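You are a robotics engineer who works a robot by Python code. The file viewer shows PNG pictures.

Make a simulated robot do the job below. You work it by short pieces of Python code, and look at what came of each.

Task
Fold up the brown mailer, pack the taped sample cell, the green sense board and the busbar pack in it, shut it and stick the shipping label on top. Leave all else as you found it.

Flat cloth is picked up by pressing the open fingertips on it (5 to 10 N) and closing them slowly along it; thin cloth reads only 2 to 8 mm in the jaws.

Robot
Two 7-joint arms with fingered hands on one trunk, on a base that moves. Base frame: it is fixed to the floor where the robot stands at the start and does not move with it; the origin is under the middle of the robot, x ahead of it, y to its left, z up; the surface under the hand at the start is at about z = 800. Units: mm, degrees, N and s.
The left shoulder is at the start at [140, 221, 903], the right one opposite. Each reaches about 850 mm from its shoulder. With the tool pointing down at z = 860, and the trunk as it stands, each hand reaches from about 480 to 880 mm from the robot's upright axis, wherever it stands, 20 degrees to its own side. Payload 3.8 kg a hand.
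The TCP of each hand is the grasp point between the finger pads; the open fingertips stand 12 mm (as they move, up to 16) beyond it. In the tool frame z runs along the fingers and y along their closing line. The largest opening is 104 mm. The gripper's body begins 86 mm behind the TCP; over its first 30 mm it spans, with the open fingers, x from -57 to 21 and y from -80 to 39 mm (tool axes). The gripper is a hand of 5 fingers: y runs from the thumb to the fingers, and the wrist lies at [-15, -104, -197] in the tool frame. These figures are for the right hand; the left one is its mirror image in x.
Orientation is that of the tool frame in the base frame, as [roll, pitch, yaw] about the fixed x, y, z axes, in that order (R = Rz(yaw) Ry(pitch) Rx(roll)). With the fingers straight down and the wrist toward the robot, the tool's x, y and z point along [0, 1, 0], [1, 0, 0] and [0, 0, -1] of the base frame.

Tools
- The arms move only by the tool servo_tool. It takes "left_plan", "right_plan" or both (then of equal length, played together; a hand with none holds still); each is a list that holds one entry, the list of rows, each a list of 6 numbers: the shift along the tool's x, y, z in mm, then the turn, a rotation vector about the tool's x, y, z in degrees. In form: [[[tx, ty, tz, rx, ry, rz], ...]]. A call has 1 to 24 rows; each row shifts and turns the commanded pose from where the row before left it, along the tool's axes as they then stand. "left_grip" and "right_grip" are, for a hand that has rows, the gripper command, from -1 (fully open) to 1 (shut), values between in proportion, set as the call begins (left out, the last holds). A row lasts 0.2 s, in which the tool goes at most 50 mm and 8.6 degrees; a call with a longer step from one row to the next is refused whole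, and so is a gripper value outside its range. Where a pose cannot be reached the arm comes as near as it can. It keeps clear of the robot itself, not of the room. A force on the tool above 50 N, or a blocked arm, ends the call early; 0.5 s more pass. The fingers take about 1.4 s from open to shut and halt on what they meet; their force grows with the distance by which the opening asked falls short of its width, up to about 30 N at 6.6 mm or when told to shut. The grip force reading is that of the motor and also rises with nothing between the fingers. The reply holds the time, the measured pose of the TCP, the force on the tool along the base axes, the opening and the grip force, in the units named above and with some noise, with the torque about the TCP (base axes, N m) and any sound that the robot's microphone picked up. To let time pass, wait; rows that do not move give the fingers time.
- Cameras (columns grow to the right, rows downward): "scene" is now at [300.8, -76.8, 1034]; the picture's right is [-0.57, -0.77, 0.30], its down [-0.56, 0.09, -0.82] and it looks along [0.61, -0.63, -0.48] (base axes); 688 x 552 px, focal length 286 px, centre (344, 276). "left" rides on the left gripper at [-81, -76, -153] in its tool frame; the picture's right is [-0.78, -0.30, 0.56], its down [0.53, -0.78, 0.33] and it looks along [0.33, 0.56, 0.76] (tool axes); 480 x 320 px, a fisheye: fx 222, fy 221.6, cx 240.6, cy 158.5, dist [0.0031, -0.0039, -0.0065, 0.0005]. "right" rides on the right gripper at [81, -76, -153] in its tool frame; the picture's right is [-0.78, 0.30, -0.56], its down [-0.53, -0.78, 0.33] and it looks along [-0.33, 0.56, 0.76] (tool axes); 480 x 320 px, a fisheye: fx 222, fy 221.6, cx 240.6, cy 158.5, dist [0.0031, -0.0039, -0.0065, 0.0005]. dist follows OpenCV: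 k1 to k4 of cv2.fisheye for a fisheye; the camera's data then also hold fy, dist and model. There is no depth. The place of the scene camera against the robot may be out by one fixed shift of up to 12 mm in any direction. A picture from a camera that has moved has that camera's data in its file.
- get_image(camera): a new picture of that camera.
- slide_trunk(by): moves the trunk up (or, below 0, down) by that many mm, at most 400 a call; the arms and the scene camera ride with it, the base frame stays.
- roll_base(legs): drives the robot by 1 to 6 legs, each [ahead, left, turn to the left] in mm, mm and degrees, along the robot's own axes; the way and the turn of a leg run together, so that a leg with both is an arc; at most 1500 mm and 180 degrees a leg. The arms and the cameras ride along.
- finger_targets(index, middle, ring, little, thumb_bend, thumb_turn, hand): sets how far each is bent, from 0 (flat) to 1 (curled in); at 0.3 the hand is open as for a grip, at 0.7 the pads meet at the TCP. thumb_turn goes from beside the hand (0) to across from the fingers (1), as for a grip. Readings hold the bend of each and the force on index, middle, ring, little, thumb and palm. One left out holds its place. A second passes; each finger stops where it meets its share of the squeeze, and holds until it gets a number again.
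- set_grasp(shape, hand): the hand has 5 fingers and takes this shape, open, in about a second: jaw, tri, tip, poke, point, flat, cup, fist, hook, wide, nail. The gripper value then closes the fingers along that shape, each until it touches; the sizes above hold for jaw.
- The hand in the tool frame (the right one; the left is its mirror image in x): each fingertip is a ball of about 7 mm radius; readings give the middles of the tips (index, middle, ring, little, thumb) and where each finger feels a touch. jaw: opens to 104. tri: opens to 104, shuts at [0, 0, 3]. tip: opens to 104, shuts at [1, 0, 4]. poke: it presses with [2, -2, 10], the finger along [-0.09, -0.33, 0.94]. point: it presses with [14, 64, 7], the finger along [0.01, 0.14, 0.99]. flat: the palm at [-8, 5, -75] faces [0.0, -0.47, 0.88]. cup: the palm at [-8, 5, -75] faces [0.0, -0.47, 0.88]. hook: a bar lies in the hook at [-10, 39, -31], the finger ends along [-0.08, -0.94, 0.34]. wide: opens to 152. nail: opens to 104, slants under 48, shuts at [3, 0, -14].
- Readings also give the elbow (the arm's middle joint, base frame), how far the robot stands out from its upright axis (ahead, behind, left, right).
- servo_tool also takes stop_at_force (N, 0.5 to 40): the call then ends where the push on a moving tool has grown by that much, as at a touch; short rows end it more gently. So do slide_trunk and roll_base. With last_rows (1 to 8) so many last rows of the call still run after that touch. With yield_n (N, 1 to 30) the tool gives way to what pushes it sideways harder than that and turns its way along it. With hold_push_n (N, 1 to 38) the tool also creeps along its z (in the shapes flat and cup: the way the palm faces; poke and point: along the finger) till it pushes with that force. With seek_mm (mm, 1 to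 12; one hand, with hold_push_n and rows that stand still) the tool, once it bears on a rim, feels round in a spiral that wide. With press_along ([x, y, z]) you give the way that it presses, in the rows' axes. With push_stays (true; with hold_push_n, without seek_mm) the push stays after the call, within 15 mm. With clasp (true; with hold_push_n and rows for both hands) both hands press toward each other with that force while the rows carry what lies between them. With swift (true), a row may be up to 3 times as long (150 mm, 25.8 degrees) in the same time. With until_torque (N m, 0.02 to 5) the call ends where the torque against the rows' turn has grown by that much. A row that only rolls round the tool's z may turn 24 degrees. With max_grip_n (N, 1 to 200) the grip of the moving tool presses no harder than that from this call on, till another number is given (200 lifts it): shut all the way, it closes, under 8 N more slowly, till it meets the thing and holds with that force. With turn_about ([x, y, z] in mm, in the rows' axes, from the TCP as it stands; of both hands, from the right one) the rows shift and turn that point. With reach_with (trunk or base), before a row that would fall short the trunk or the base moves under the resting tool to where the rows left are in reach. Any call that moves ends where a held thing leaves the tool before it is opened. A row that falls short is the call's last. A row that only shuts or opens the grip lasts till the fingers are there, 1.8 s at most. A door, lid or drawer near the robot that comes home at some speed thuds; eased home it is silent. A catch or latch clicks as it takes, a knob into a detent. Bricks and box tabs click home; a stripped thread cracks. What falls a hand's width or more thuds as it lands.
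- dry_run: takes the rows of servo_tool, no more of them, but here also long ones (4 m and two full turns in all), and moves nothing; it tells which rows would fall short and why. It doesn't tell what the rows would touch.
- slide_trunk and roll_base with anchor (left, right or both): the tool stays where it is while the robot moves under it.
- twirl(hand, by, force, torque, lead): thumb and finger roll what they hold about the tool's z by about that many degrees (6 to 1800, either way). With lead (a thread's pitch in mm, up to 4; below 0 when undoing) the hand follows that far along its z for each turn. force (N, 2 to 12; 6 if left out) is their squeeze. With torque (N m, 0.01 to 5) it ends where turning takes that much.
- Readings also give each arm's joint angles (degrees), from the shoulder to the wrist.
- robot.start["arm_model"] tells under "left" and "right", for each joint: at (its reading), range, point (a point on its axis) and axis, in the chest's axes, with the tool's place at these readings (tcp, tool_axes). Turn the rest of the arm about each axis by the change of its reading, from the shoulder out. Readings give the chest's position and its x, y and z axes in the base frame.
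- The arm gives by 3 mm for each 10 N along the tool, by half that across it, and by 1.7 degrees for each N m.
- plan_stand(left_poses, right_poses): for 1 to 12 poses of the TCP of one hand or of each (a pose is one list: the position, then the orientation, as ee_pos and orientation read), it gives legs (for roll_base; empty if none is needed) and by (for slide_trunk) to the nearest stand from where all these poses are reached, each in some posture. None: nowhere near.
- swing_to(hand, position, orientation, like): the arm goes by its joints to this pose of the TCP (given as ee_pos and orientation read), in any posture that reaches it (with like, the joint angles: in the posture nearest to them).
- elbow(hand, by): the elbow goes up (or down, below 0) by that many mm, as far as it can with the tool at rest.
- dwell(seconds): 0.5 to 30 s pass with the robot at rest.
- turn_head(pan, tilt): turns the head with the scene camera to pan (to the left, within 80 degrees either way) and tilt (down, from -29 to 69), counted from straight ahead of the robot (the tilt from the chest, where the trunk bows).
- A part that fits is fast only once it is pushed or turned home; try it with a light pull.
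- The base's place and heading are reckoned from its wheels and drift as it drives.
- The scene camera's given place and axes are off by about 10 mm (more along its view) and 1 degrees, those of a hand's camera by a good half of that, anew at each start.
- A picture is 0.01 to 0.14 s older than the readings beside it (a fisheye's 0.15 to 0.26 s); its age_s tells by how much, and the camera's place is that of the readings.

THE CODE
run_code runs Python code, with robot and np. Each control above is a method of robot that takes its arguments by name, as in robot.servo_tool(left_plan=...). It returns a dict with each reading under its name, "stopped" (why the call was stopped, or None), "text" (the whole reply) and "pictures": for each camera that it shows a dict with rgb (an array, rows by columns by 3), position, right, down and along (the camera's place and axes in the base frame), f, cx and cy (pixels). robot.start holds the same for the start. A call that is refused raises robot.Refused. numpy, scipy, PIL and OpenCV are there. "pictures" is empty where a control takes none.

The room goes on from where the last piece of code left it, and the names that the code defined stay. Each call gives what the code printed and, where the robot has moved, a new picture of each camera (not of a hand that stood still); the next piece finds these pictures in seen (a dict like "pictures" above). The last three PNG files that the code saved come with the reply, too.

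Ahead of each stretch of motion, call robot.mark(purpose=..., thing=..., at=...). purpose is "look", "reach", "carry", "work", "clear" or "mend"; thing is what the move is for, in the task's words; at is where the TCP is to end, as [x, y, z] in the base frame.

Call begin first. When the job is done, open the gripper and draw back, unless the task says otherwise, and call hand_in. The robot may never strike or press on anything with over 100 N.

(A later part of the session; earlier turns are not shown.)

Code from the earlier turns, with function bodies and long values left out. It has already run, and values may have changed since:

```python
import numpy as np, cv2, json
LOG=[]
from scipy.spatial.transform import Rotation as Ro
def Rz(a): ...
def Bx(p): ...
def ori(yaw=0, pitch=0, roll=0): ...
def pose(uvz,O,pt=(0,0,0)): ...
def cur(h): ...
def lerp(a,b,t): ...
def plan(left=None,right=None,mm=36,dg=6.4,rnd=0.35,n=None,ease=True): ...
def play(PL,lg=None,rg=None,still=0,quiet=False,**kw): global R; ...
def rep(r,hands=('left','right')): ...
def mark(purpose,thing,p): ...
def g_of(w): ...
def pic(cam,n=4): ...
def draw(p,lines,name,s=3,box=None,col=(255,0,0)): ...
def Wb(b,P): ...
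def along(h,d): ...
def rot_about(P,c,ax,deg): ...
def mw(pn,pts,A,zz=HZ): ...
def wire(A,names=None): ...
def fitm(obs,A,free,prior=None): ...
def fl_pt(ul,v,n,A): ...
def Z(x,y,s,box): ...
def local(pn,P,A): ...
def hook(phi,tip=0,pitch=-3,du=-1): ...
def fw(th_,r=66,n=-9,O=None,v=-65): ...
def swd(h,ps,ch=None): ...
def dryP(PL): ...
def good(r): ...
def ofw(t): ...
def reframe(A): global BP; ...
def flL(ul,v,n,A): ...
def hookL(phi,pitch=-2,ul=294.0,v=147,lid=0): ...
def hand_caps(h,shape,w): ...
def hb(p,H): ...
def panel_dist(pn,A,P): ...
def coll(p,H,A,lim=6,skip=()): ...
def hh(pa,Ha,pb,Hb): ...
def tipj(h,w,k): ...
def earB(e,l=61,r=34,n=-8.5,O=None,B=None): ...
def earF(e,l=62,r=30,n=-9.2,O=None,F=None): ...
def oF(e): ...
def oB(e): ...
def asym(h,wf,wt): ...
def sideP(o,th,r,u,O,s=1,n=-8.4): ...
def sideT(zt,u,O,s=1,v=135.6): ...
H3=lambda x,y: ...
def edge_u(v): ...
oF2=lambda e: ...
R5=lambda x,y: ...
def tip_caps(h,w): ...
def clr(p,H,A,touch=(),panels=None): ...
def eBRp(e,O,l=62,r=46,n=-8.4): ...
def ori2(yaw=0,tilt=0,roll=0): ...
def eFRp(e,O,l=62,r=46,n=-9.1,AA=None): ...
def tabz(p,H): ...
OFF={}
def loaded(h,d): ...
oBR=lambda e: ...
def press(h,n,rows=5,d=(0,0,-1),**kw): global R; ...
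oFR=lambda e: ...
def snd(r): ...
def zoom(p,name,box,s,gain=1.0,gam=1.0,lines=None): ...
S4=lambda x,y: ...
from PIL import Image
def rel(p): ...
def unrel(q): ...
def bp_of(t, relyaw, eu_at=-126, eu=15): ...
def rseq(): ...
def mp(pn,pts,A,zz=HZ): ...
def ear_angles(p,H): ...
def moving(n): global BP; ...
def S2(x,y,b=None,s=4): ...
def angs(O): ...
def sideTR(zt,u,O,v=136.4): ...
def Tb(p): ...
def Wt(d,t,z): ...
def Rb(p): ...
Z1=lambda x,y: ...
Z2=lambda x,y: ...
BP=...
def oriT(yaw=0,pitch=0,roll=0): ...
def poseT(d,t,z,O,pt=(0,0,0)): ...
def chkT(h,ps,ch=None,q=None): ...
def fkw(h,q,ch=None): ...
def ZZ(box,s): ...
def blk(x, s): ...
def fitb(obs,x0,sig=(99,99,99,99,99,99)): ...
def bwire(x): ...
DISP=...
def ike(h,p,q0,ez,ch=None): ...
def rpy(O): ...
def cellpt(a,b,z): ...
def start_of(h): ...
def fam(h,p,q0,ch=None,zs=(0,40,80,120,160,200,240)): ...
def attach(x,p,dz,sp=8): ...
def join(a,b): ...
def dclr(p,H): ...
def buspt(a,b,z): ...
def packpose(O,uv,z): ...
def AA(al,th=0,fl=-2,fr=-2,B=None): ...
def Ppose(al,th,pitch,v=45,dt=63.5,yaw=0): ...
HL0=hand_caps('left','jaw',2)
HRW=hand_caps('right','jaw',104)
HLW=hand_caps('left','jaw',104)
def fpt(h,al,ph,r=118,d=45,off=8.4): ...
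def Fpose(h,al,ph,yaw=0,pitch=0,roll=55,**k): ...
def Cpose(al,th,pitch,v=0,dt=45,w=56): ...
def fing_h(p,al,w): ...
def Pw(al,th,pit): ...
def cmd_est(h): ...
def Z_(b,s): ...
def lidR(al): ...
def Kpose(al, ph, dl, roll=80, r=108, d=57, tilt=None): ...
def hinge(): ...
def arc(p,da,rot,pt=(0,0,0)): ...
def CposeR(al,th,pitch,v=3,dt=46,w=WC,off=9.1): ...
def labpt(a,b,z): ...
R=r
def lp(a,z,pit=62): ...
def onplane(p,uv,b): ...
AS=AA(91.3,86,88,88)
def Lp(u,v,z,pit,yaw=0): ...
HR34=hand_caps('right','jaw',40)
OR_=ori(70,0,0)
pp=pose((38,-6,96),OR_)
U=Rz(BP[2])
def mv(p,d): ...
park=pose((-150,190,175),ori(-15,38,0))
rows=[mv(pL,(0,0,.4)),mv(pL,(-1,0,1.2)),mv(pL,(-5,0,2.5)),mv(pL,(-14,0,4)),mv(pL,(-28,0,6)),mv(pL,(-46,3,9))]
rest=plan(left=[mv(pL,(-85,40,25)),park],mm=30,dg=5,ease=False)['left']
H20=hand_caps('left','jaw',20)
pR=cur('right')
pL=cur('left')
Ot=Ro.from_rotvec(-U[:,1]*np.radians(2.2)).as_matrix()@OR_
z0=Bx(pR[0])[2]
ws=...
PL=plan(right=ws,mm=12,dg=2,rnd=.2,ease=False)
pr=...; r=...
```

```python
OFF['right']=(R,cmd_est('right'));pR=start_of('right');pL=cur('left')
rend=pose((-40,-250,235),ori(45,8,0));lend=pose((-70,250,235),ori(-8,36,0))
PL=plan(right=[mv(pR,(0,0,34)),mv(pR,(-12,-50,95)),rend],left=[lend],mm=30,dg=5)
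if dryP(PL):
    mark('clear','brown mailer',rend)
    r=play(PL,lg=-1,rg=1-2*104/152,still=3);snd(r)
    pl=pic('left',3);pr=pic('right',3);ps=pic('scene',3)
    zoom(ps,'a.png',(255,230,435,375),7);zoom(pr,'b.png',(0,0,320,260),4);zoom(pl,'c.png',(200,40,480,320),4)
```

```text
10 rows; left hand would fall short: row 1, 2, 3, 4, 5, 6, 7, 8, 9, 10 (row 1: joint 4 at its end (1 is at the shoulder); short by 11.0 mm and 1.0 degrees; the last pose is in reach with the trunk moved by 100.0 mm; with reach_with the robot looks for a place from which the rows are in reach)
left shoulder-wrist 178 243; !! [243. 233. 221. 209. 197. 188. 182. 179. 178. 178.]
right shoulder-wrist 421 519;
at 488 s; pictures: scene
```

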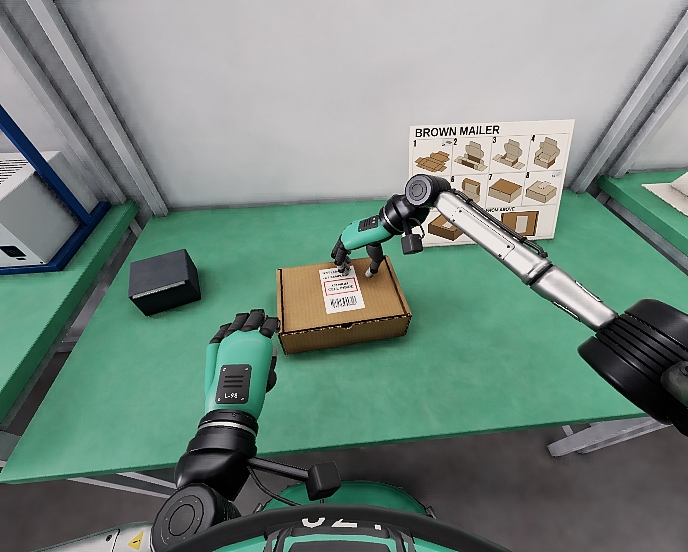

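```python
best=None
for u,v,z,yw,pt_ in((-40,240,200,-30,18),(-30,230,200,-25,20),(-20,240,210,-35,15),(-10,230,210,-25,20)):
    lend=pose((u,v,z),ori(yw,pt_,0))
    PL=plan(right=[mv(pR,(0,0,34)),mv(pR,(-12,-50,95)),rend],left=[lend],mm=30,dg=5)
    d=swd('left',PL['left']);c=[coll(p,HLW,AS,lim=20) for p in PL['left'] if coll(p,HLW,AS,lim=20)]
    print(u,v,d.round().min(),d.round().max(),c,min(dclr(p,HLW) for p in PL['left']))
    if best is None and d.min()>=259 and not c: best=PL
if best and dryP(best):
    mark('clear','brown mailer',rend)
    r=play(best,lg=-1,rg=1-2*104/152,still=3);snd(r)
    pl=pic('left',3);pr=pic('right',3);ps=pic('scene',3)
    zoom(ps,'a.png',(255,230,435,375),7);zoom(pr,'b.png',(0,0,320,260),4);zoom(pl,'c.png',(200,40,480,320),4)
```

```text
-40 240 207.0 259.0 [] 161
-30 230 212.0 255.0 [] 164
-20 240 210.0 289.0 [] 164
-10 230 215.0 271.0 [] 164
at 488 s; pictures: none, as the robot has not moved
```

```python
rend=pose((-50,-240,160),ori(48,6,0))
PR=plan(right=[mv(pR,(0,0,32)),mv(pR,(-14,-50,58)),rend],mm=30,dg=5)['right']
lend=mv(pL,(3,0,0));PL={'right':PR,'left':[lerp(pL,lend,(i+1)/len(PR)) for i in range(len(PR))]}
print([coll(p,HRW,AS,lim=5) for p in PR],coll(lend,HLW,AS,lim=60))
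mark('clear','brown mailer',(rend[0]+np.array([0,0,90.]),None))
r=play(PL,lg=-1,rg=1-2*104/152);snd(r)
if not r['stopped']:
    r=robot.slide_trunk(by=90);R=r;LOG.append(r);rep(r);snd(r)
pl=pic('left',3);pr=pic('right',3);ps=pic('scene',4)
zoom(ps,'a.png',(265,260,425,395),8);zoom(pr,'b.png',(0,0,320,260),4);zoom(pl,'c.png',(200,40,480,320),4)
```

```text
['', '', '', '', '', '', '', '', ''] 
right err [2.3 0.6]; left err [1.7 0. ]; 
t 490.7 stopped: None
right uvz [ -52.2 -239.7  160.8] F [-0.2  0.1  0.6] T [-0.04, 0.02, 0.05] w 104.8 ff [0.1, 0.0, 0.0, 0.1, 0.1, 0.0] q [31, 62, -30, 106, 89, -61, -34] elb [-441. -416.  315.]
   index [ -17.2 -192.   163.1] mid [  -3.9 -203.   162.9] thumb [ -91.5 -283.   152.6]
left uvz [-135.1  122.9  154.7] F [ 0.5 -0.5 -0.5] T [-0.01, -0.01, -0.01] w 96.4 ff [0.0, 0.0, 0.1, 0.1, 0.0, 0.0] q [0, 52, -66, 144, -66, -79, 85] elb [-374.  496.  235.]
   index [-93.4 110.1 193.7] mid [-89.2 126.4 193.2] thumb [-175.4  129.8  111.6]
  * left joints allow a turn about the tool's z of [0.0, -100.0]
  * right joints allow a turn about the tool's z of [180.0, -150.0]
  * stops so far 1, the hardest at 56 N
SOUND: []

t 492.4 stopped: None
left uvz [-134.4  123.   244.5] F [-0.1 -0.6  0.2] T [0.0, 0.02, 0.04] w 96.4 ff [0.0, 0.0, 0.0, 0.0, 0.0, 0.1] q [-36, 28, -34, 142, -73, -47, 71] elb [-538.  433.  302.]
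   index [-92.6 109.9 283.3] mid [-88.3 126.2 282.9] thumb [-174.9  130.1  201.5]
right uvz [ -50.8 -240.   251. ] F [-0.   0.1  0.1] T [0.0, 0.04, 0.05] w 104.8 ff [0.1, 0.0, 0.1, 0.0, 0.0, 0.0] q [27, 54, -24, 102, 84, -67, -36] elb [-441. -393.  381.]
   index [ -15.9 -192.3  253.3] mid [  -2.5 -203.3  253. ] thumb [ -90.2 -283.3  242.8]
  * stops so far 1, the hardest at 56 N
SOUND: []
at 493 s; pictures: scene, right, left, a.png, b.png, c.png
```

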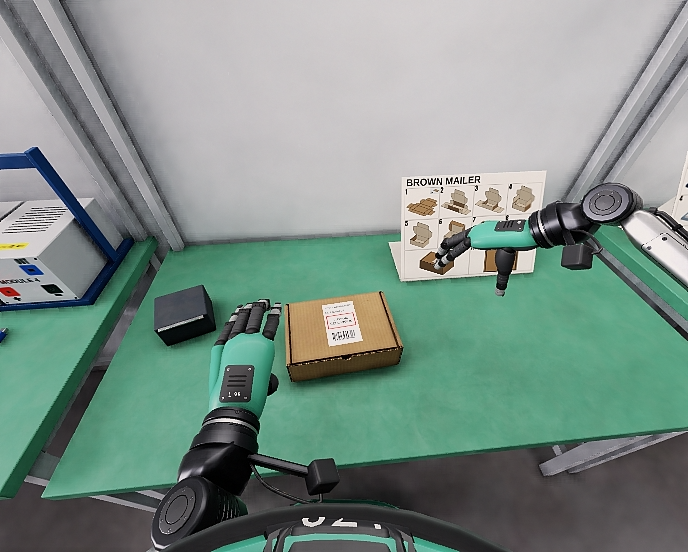

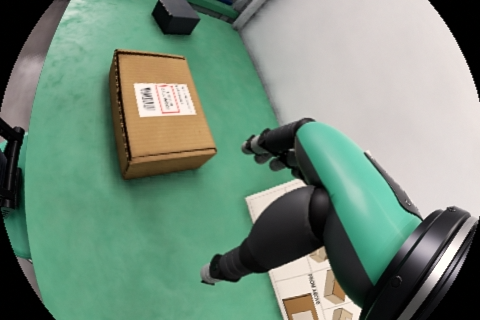

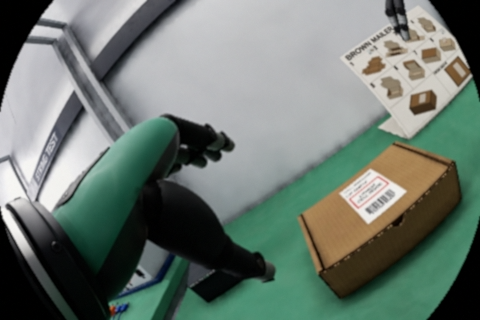

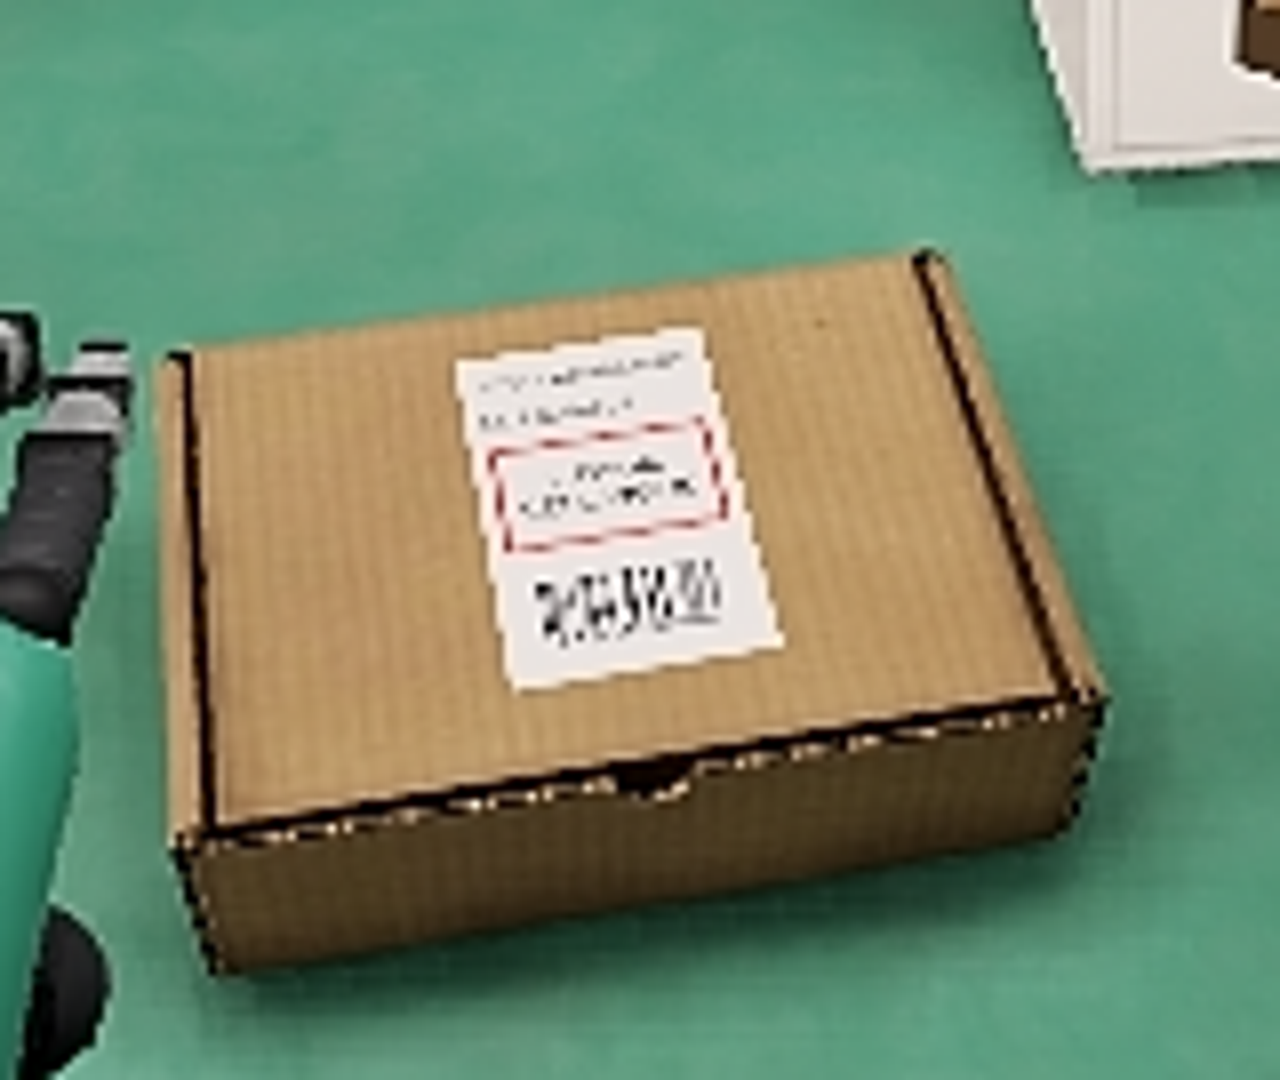

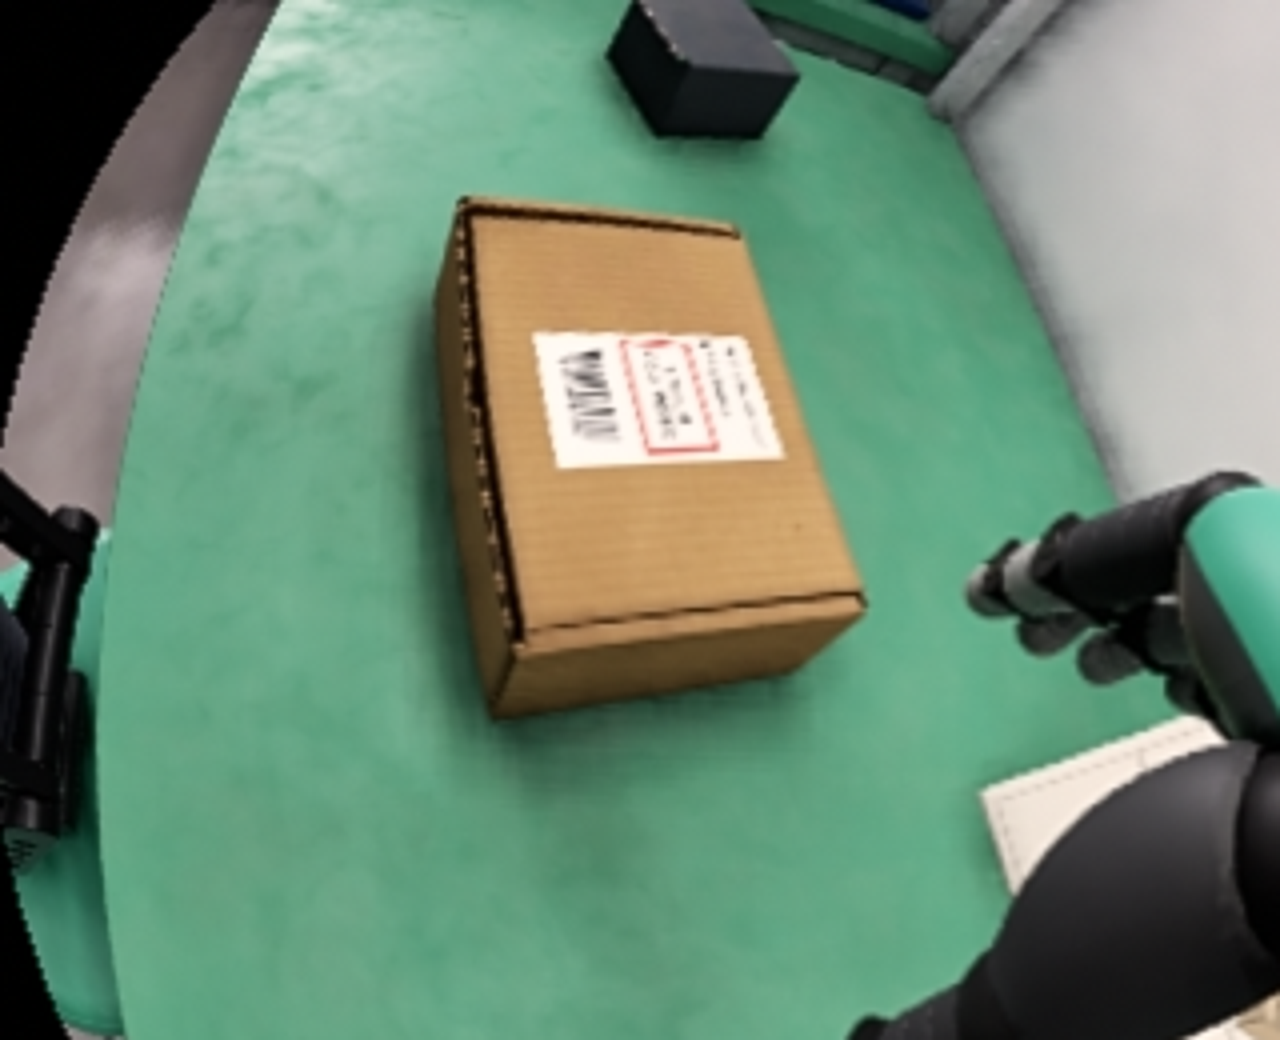

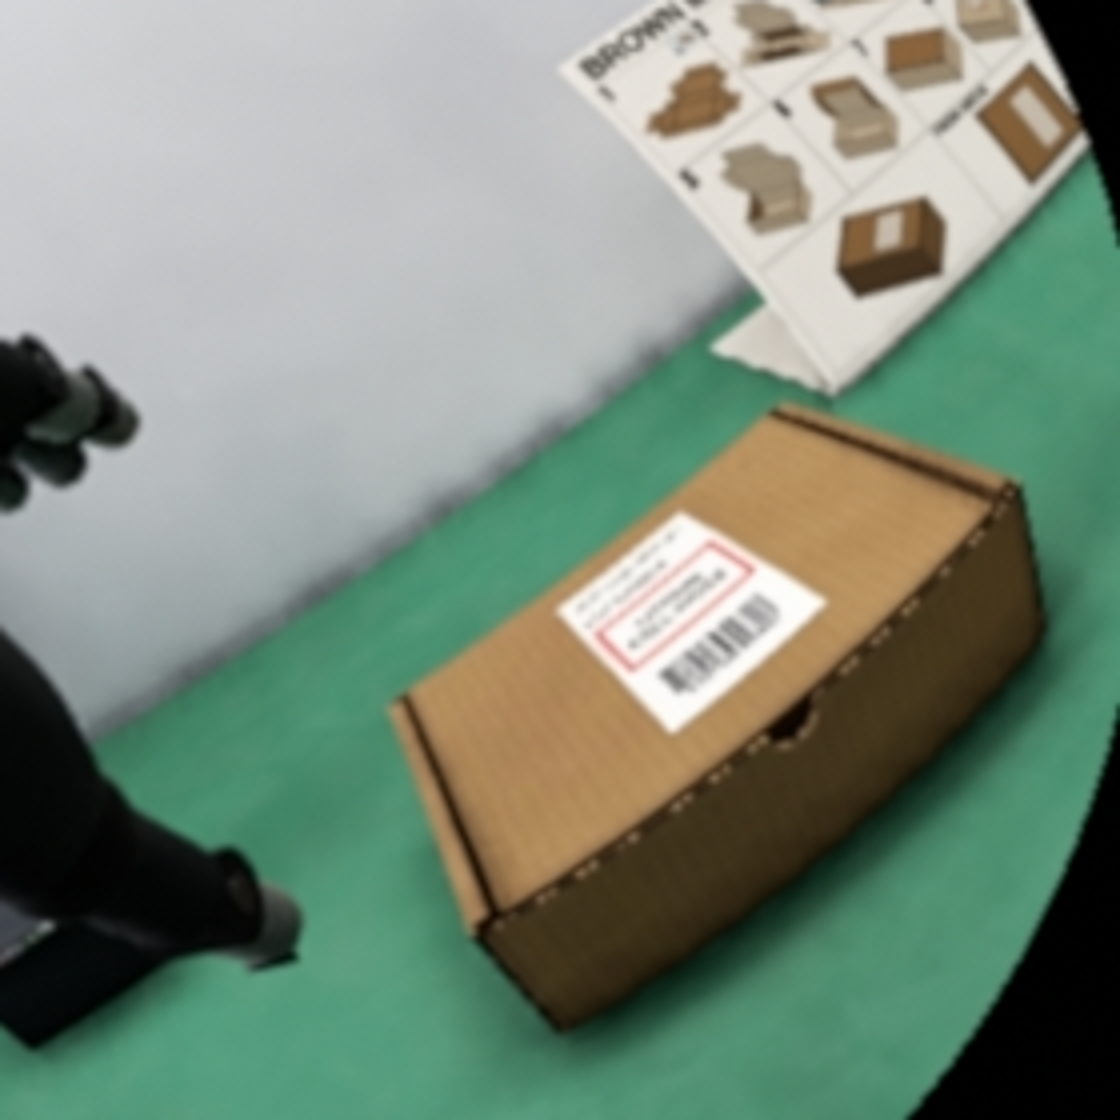

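```python
pl0=pl
r=robot.dwell(seconds=10);R=r;snd(r)
pl=pic('left',4);ps=pic('scene',4)
b=(290,130,470,310)
a0=cv2.resize(np.ascontiguousarray(pl0['rgb'][b[1]:b[3],b[0]:b[2]]),None,fx=4,fy=4,interpolation=cv2.INTER_CUBIC);a1=cv2.resize(np.ascontiguousarray(pl['rgb'][b[1]:b[3],b[0]:b[2]]),None,fx=4,fy=4,interpolation=cv2.INTER_CUBIC)
Image.fromarray(np.hstack([a0,a1])).save('a.png')
draw(ps,bwire(DISP)+wire(AS,['lid','F']),'b.png',s=4,box=(130,240,430,400))
print(r['stops so far'])
```

```text
SOUND: []
1, the hardest at 56 N
at 506 s; pictures: scene, a.png, b.png
```

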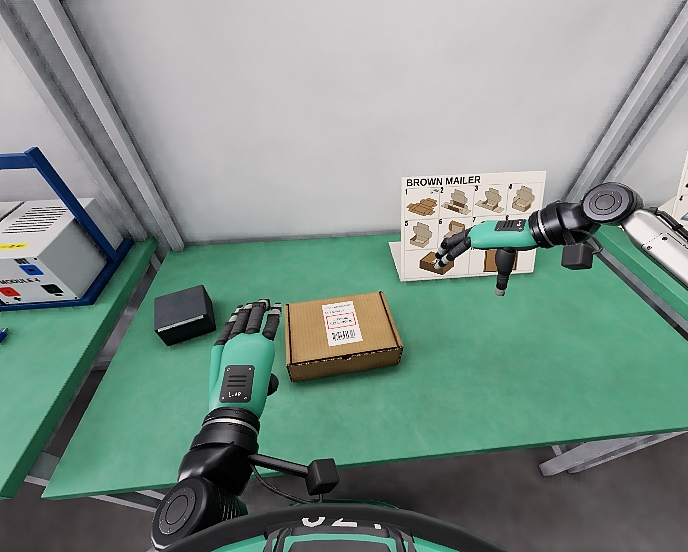

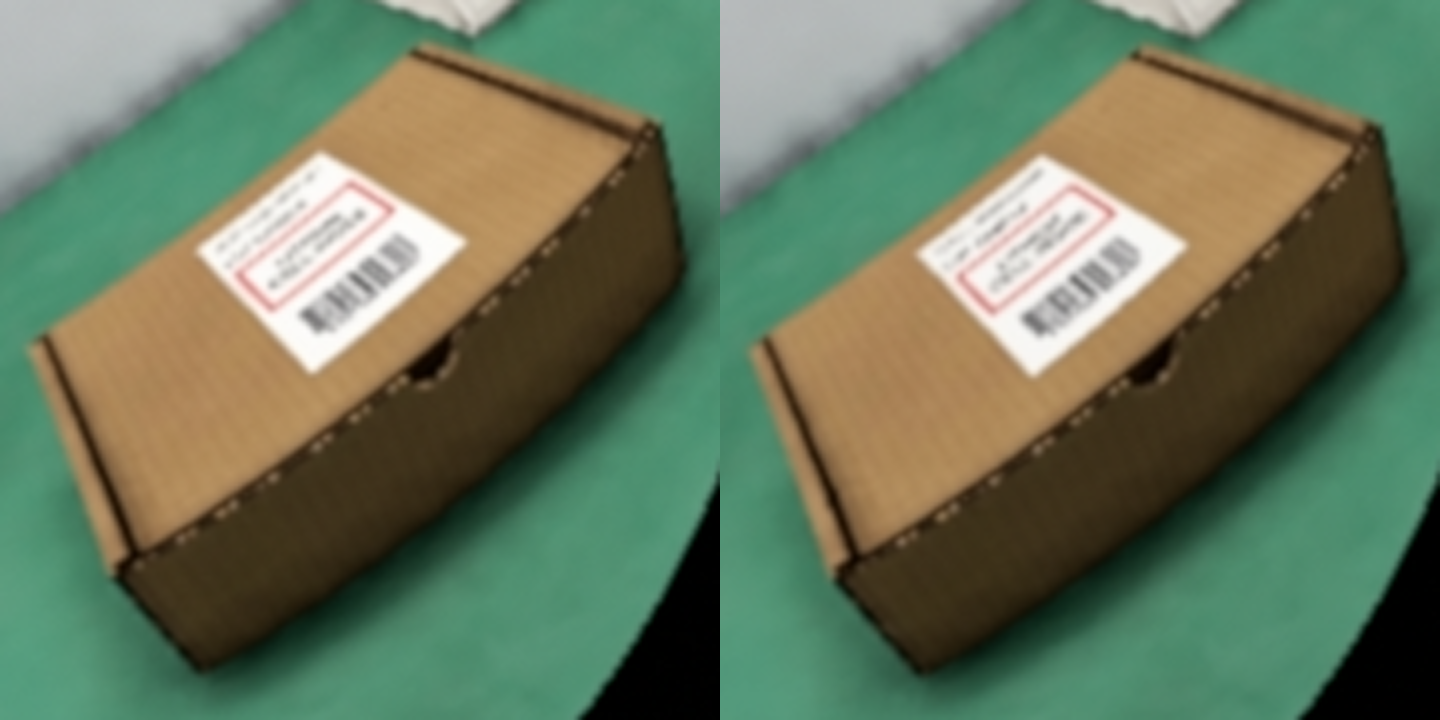

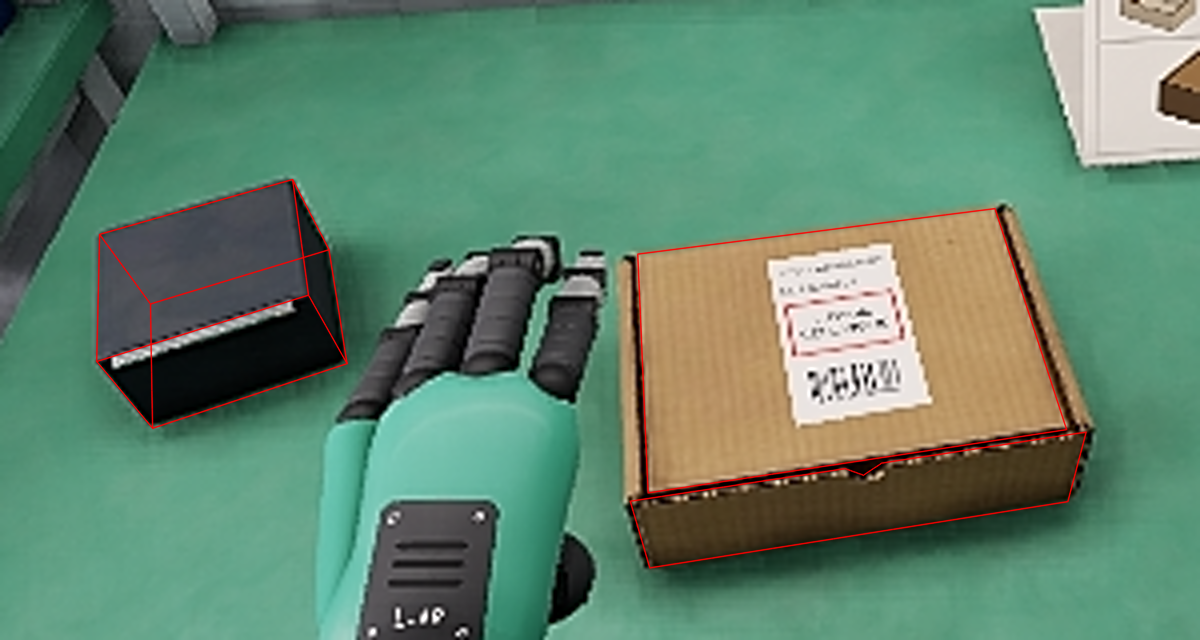

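Request:
hand_in()

```text
Handed in.
```

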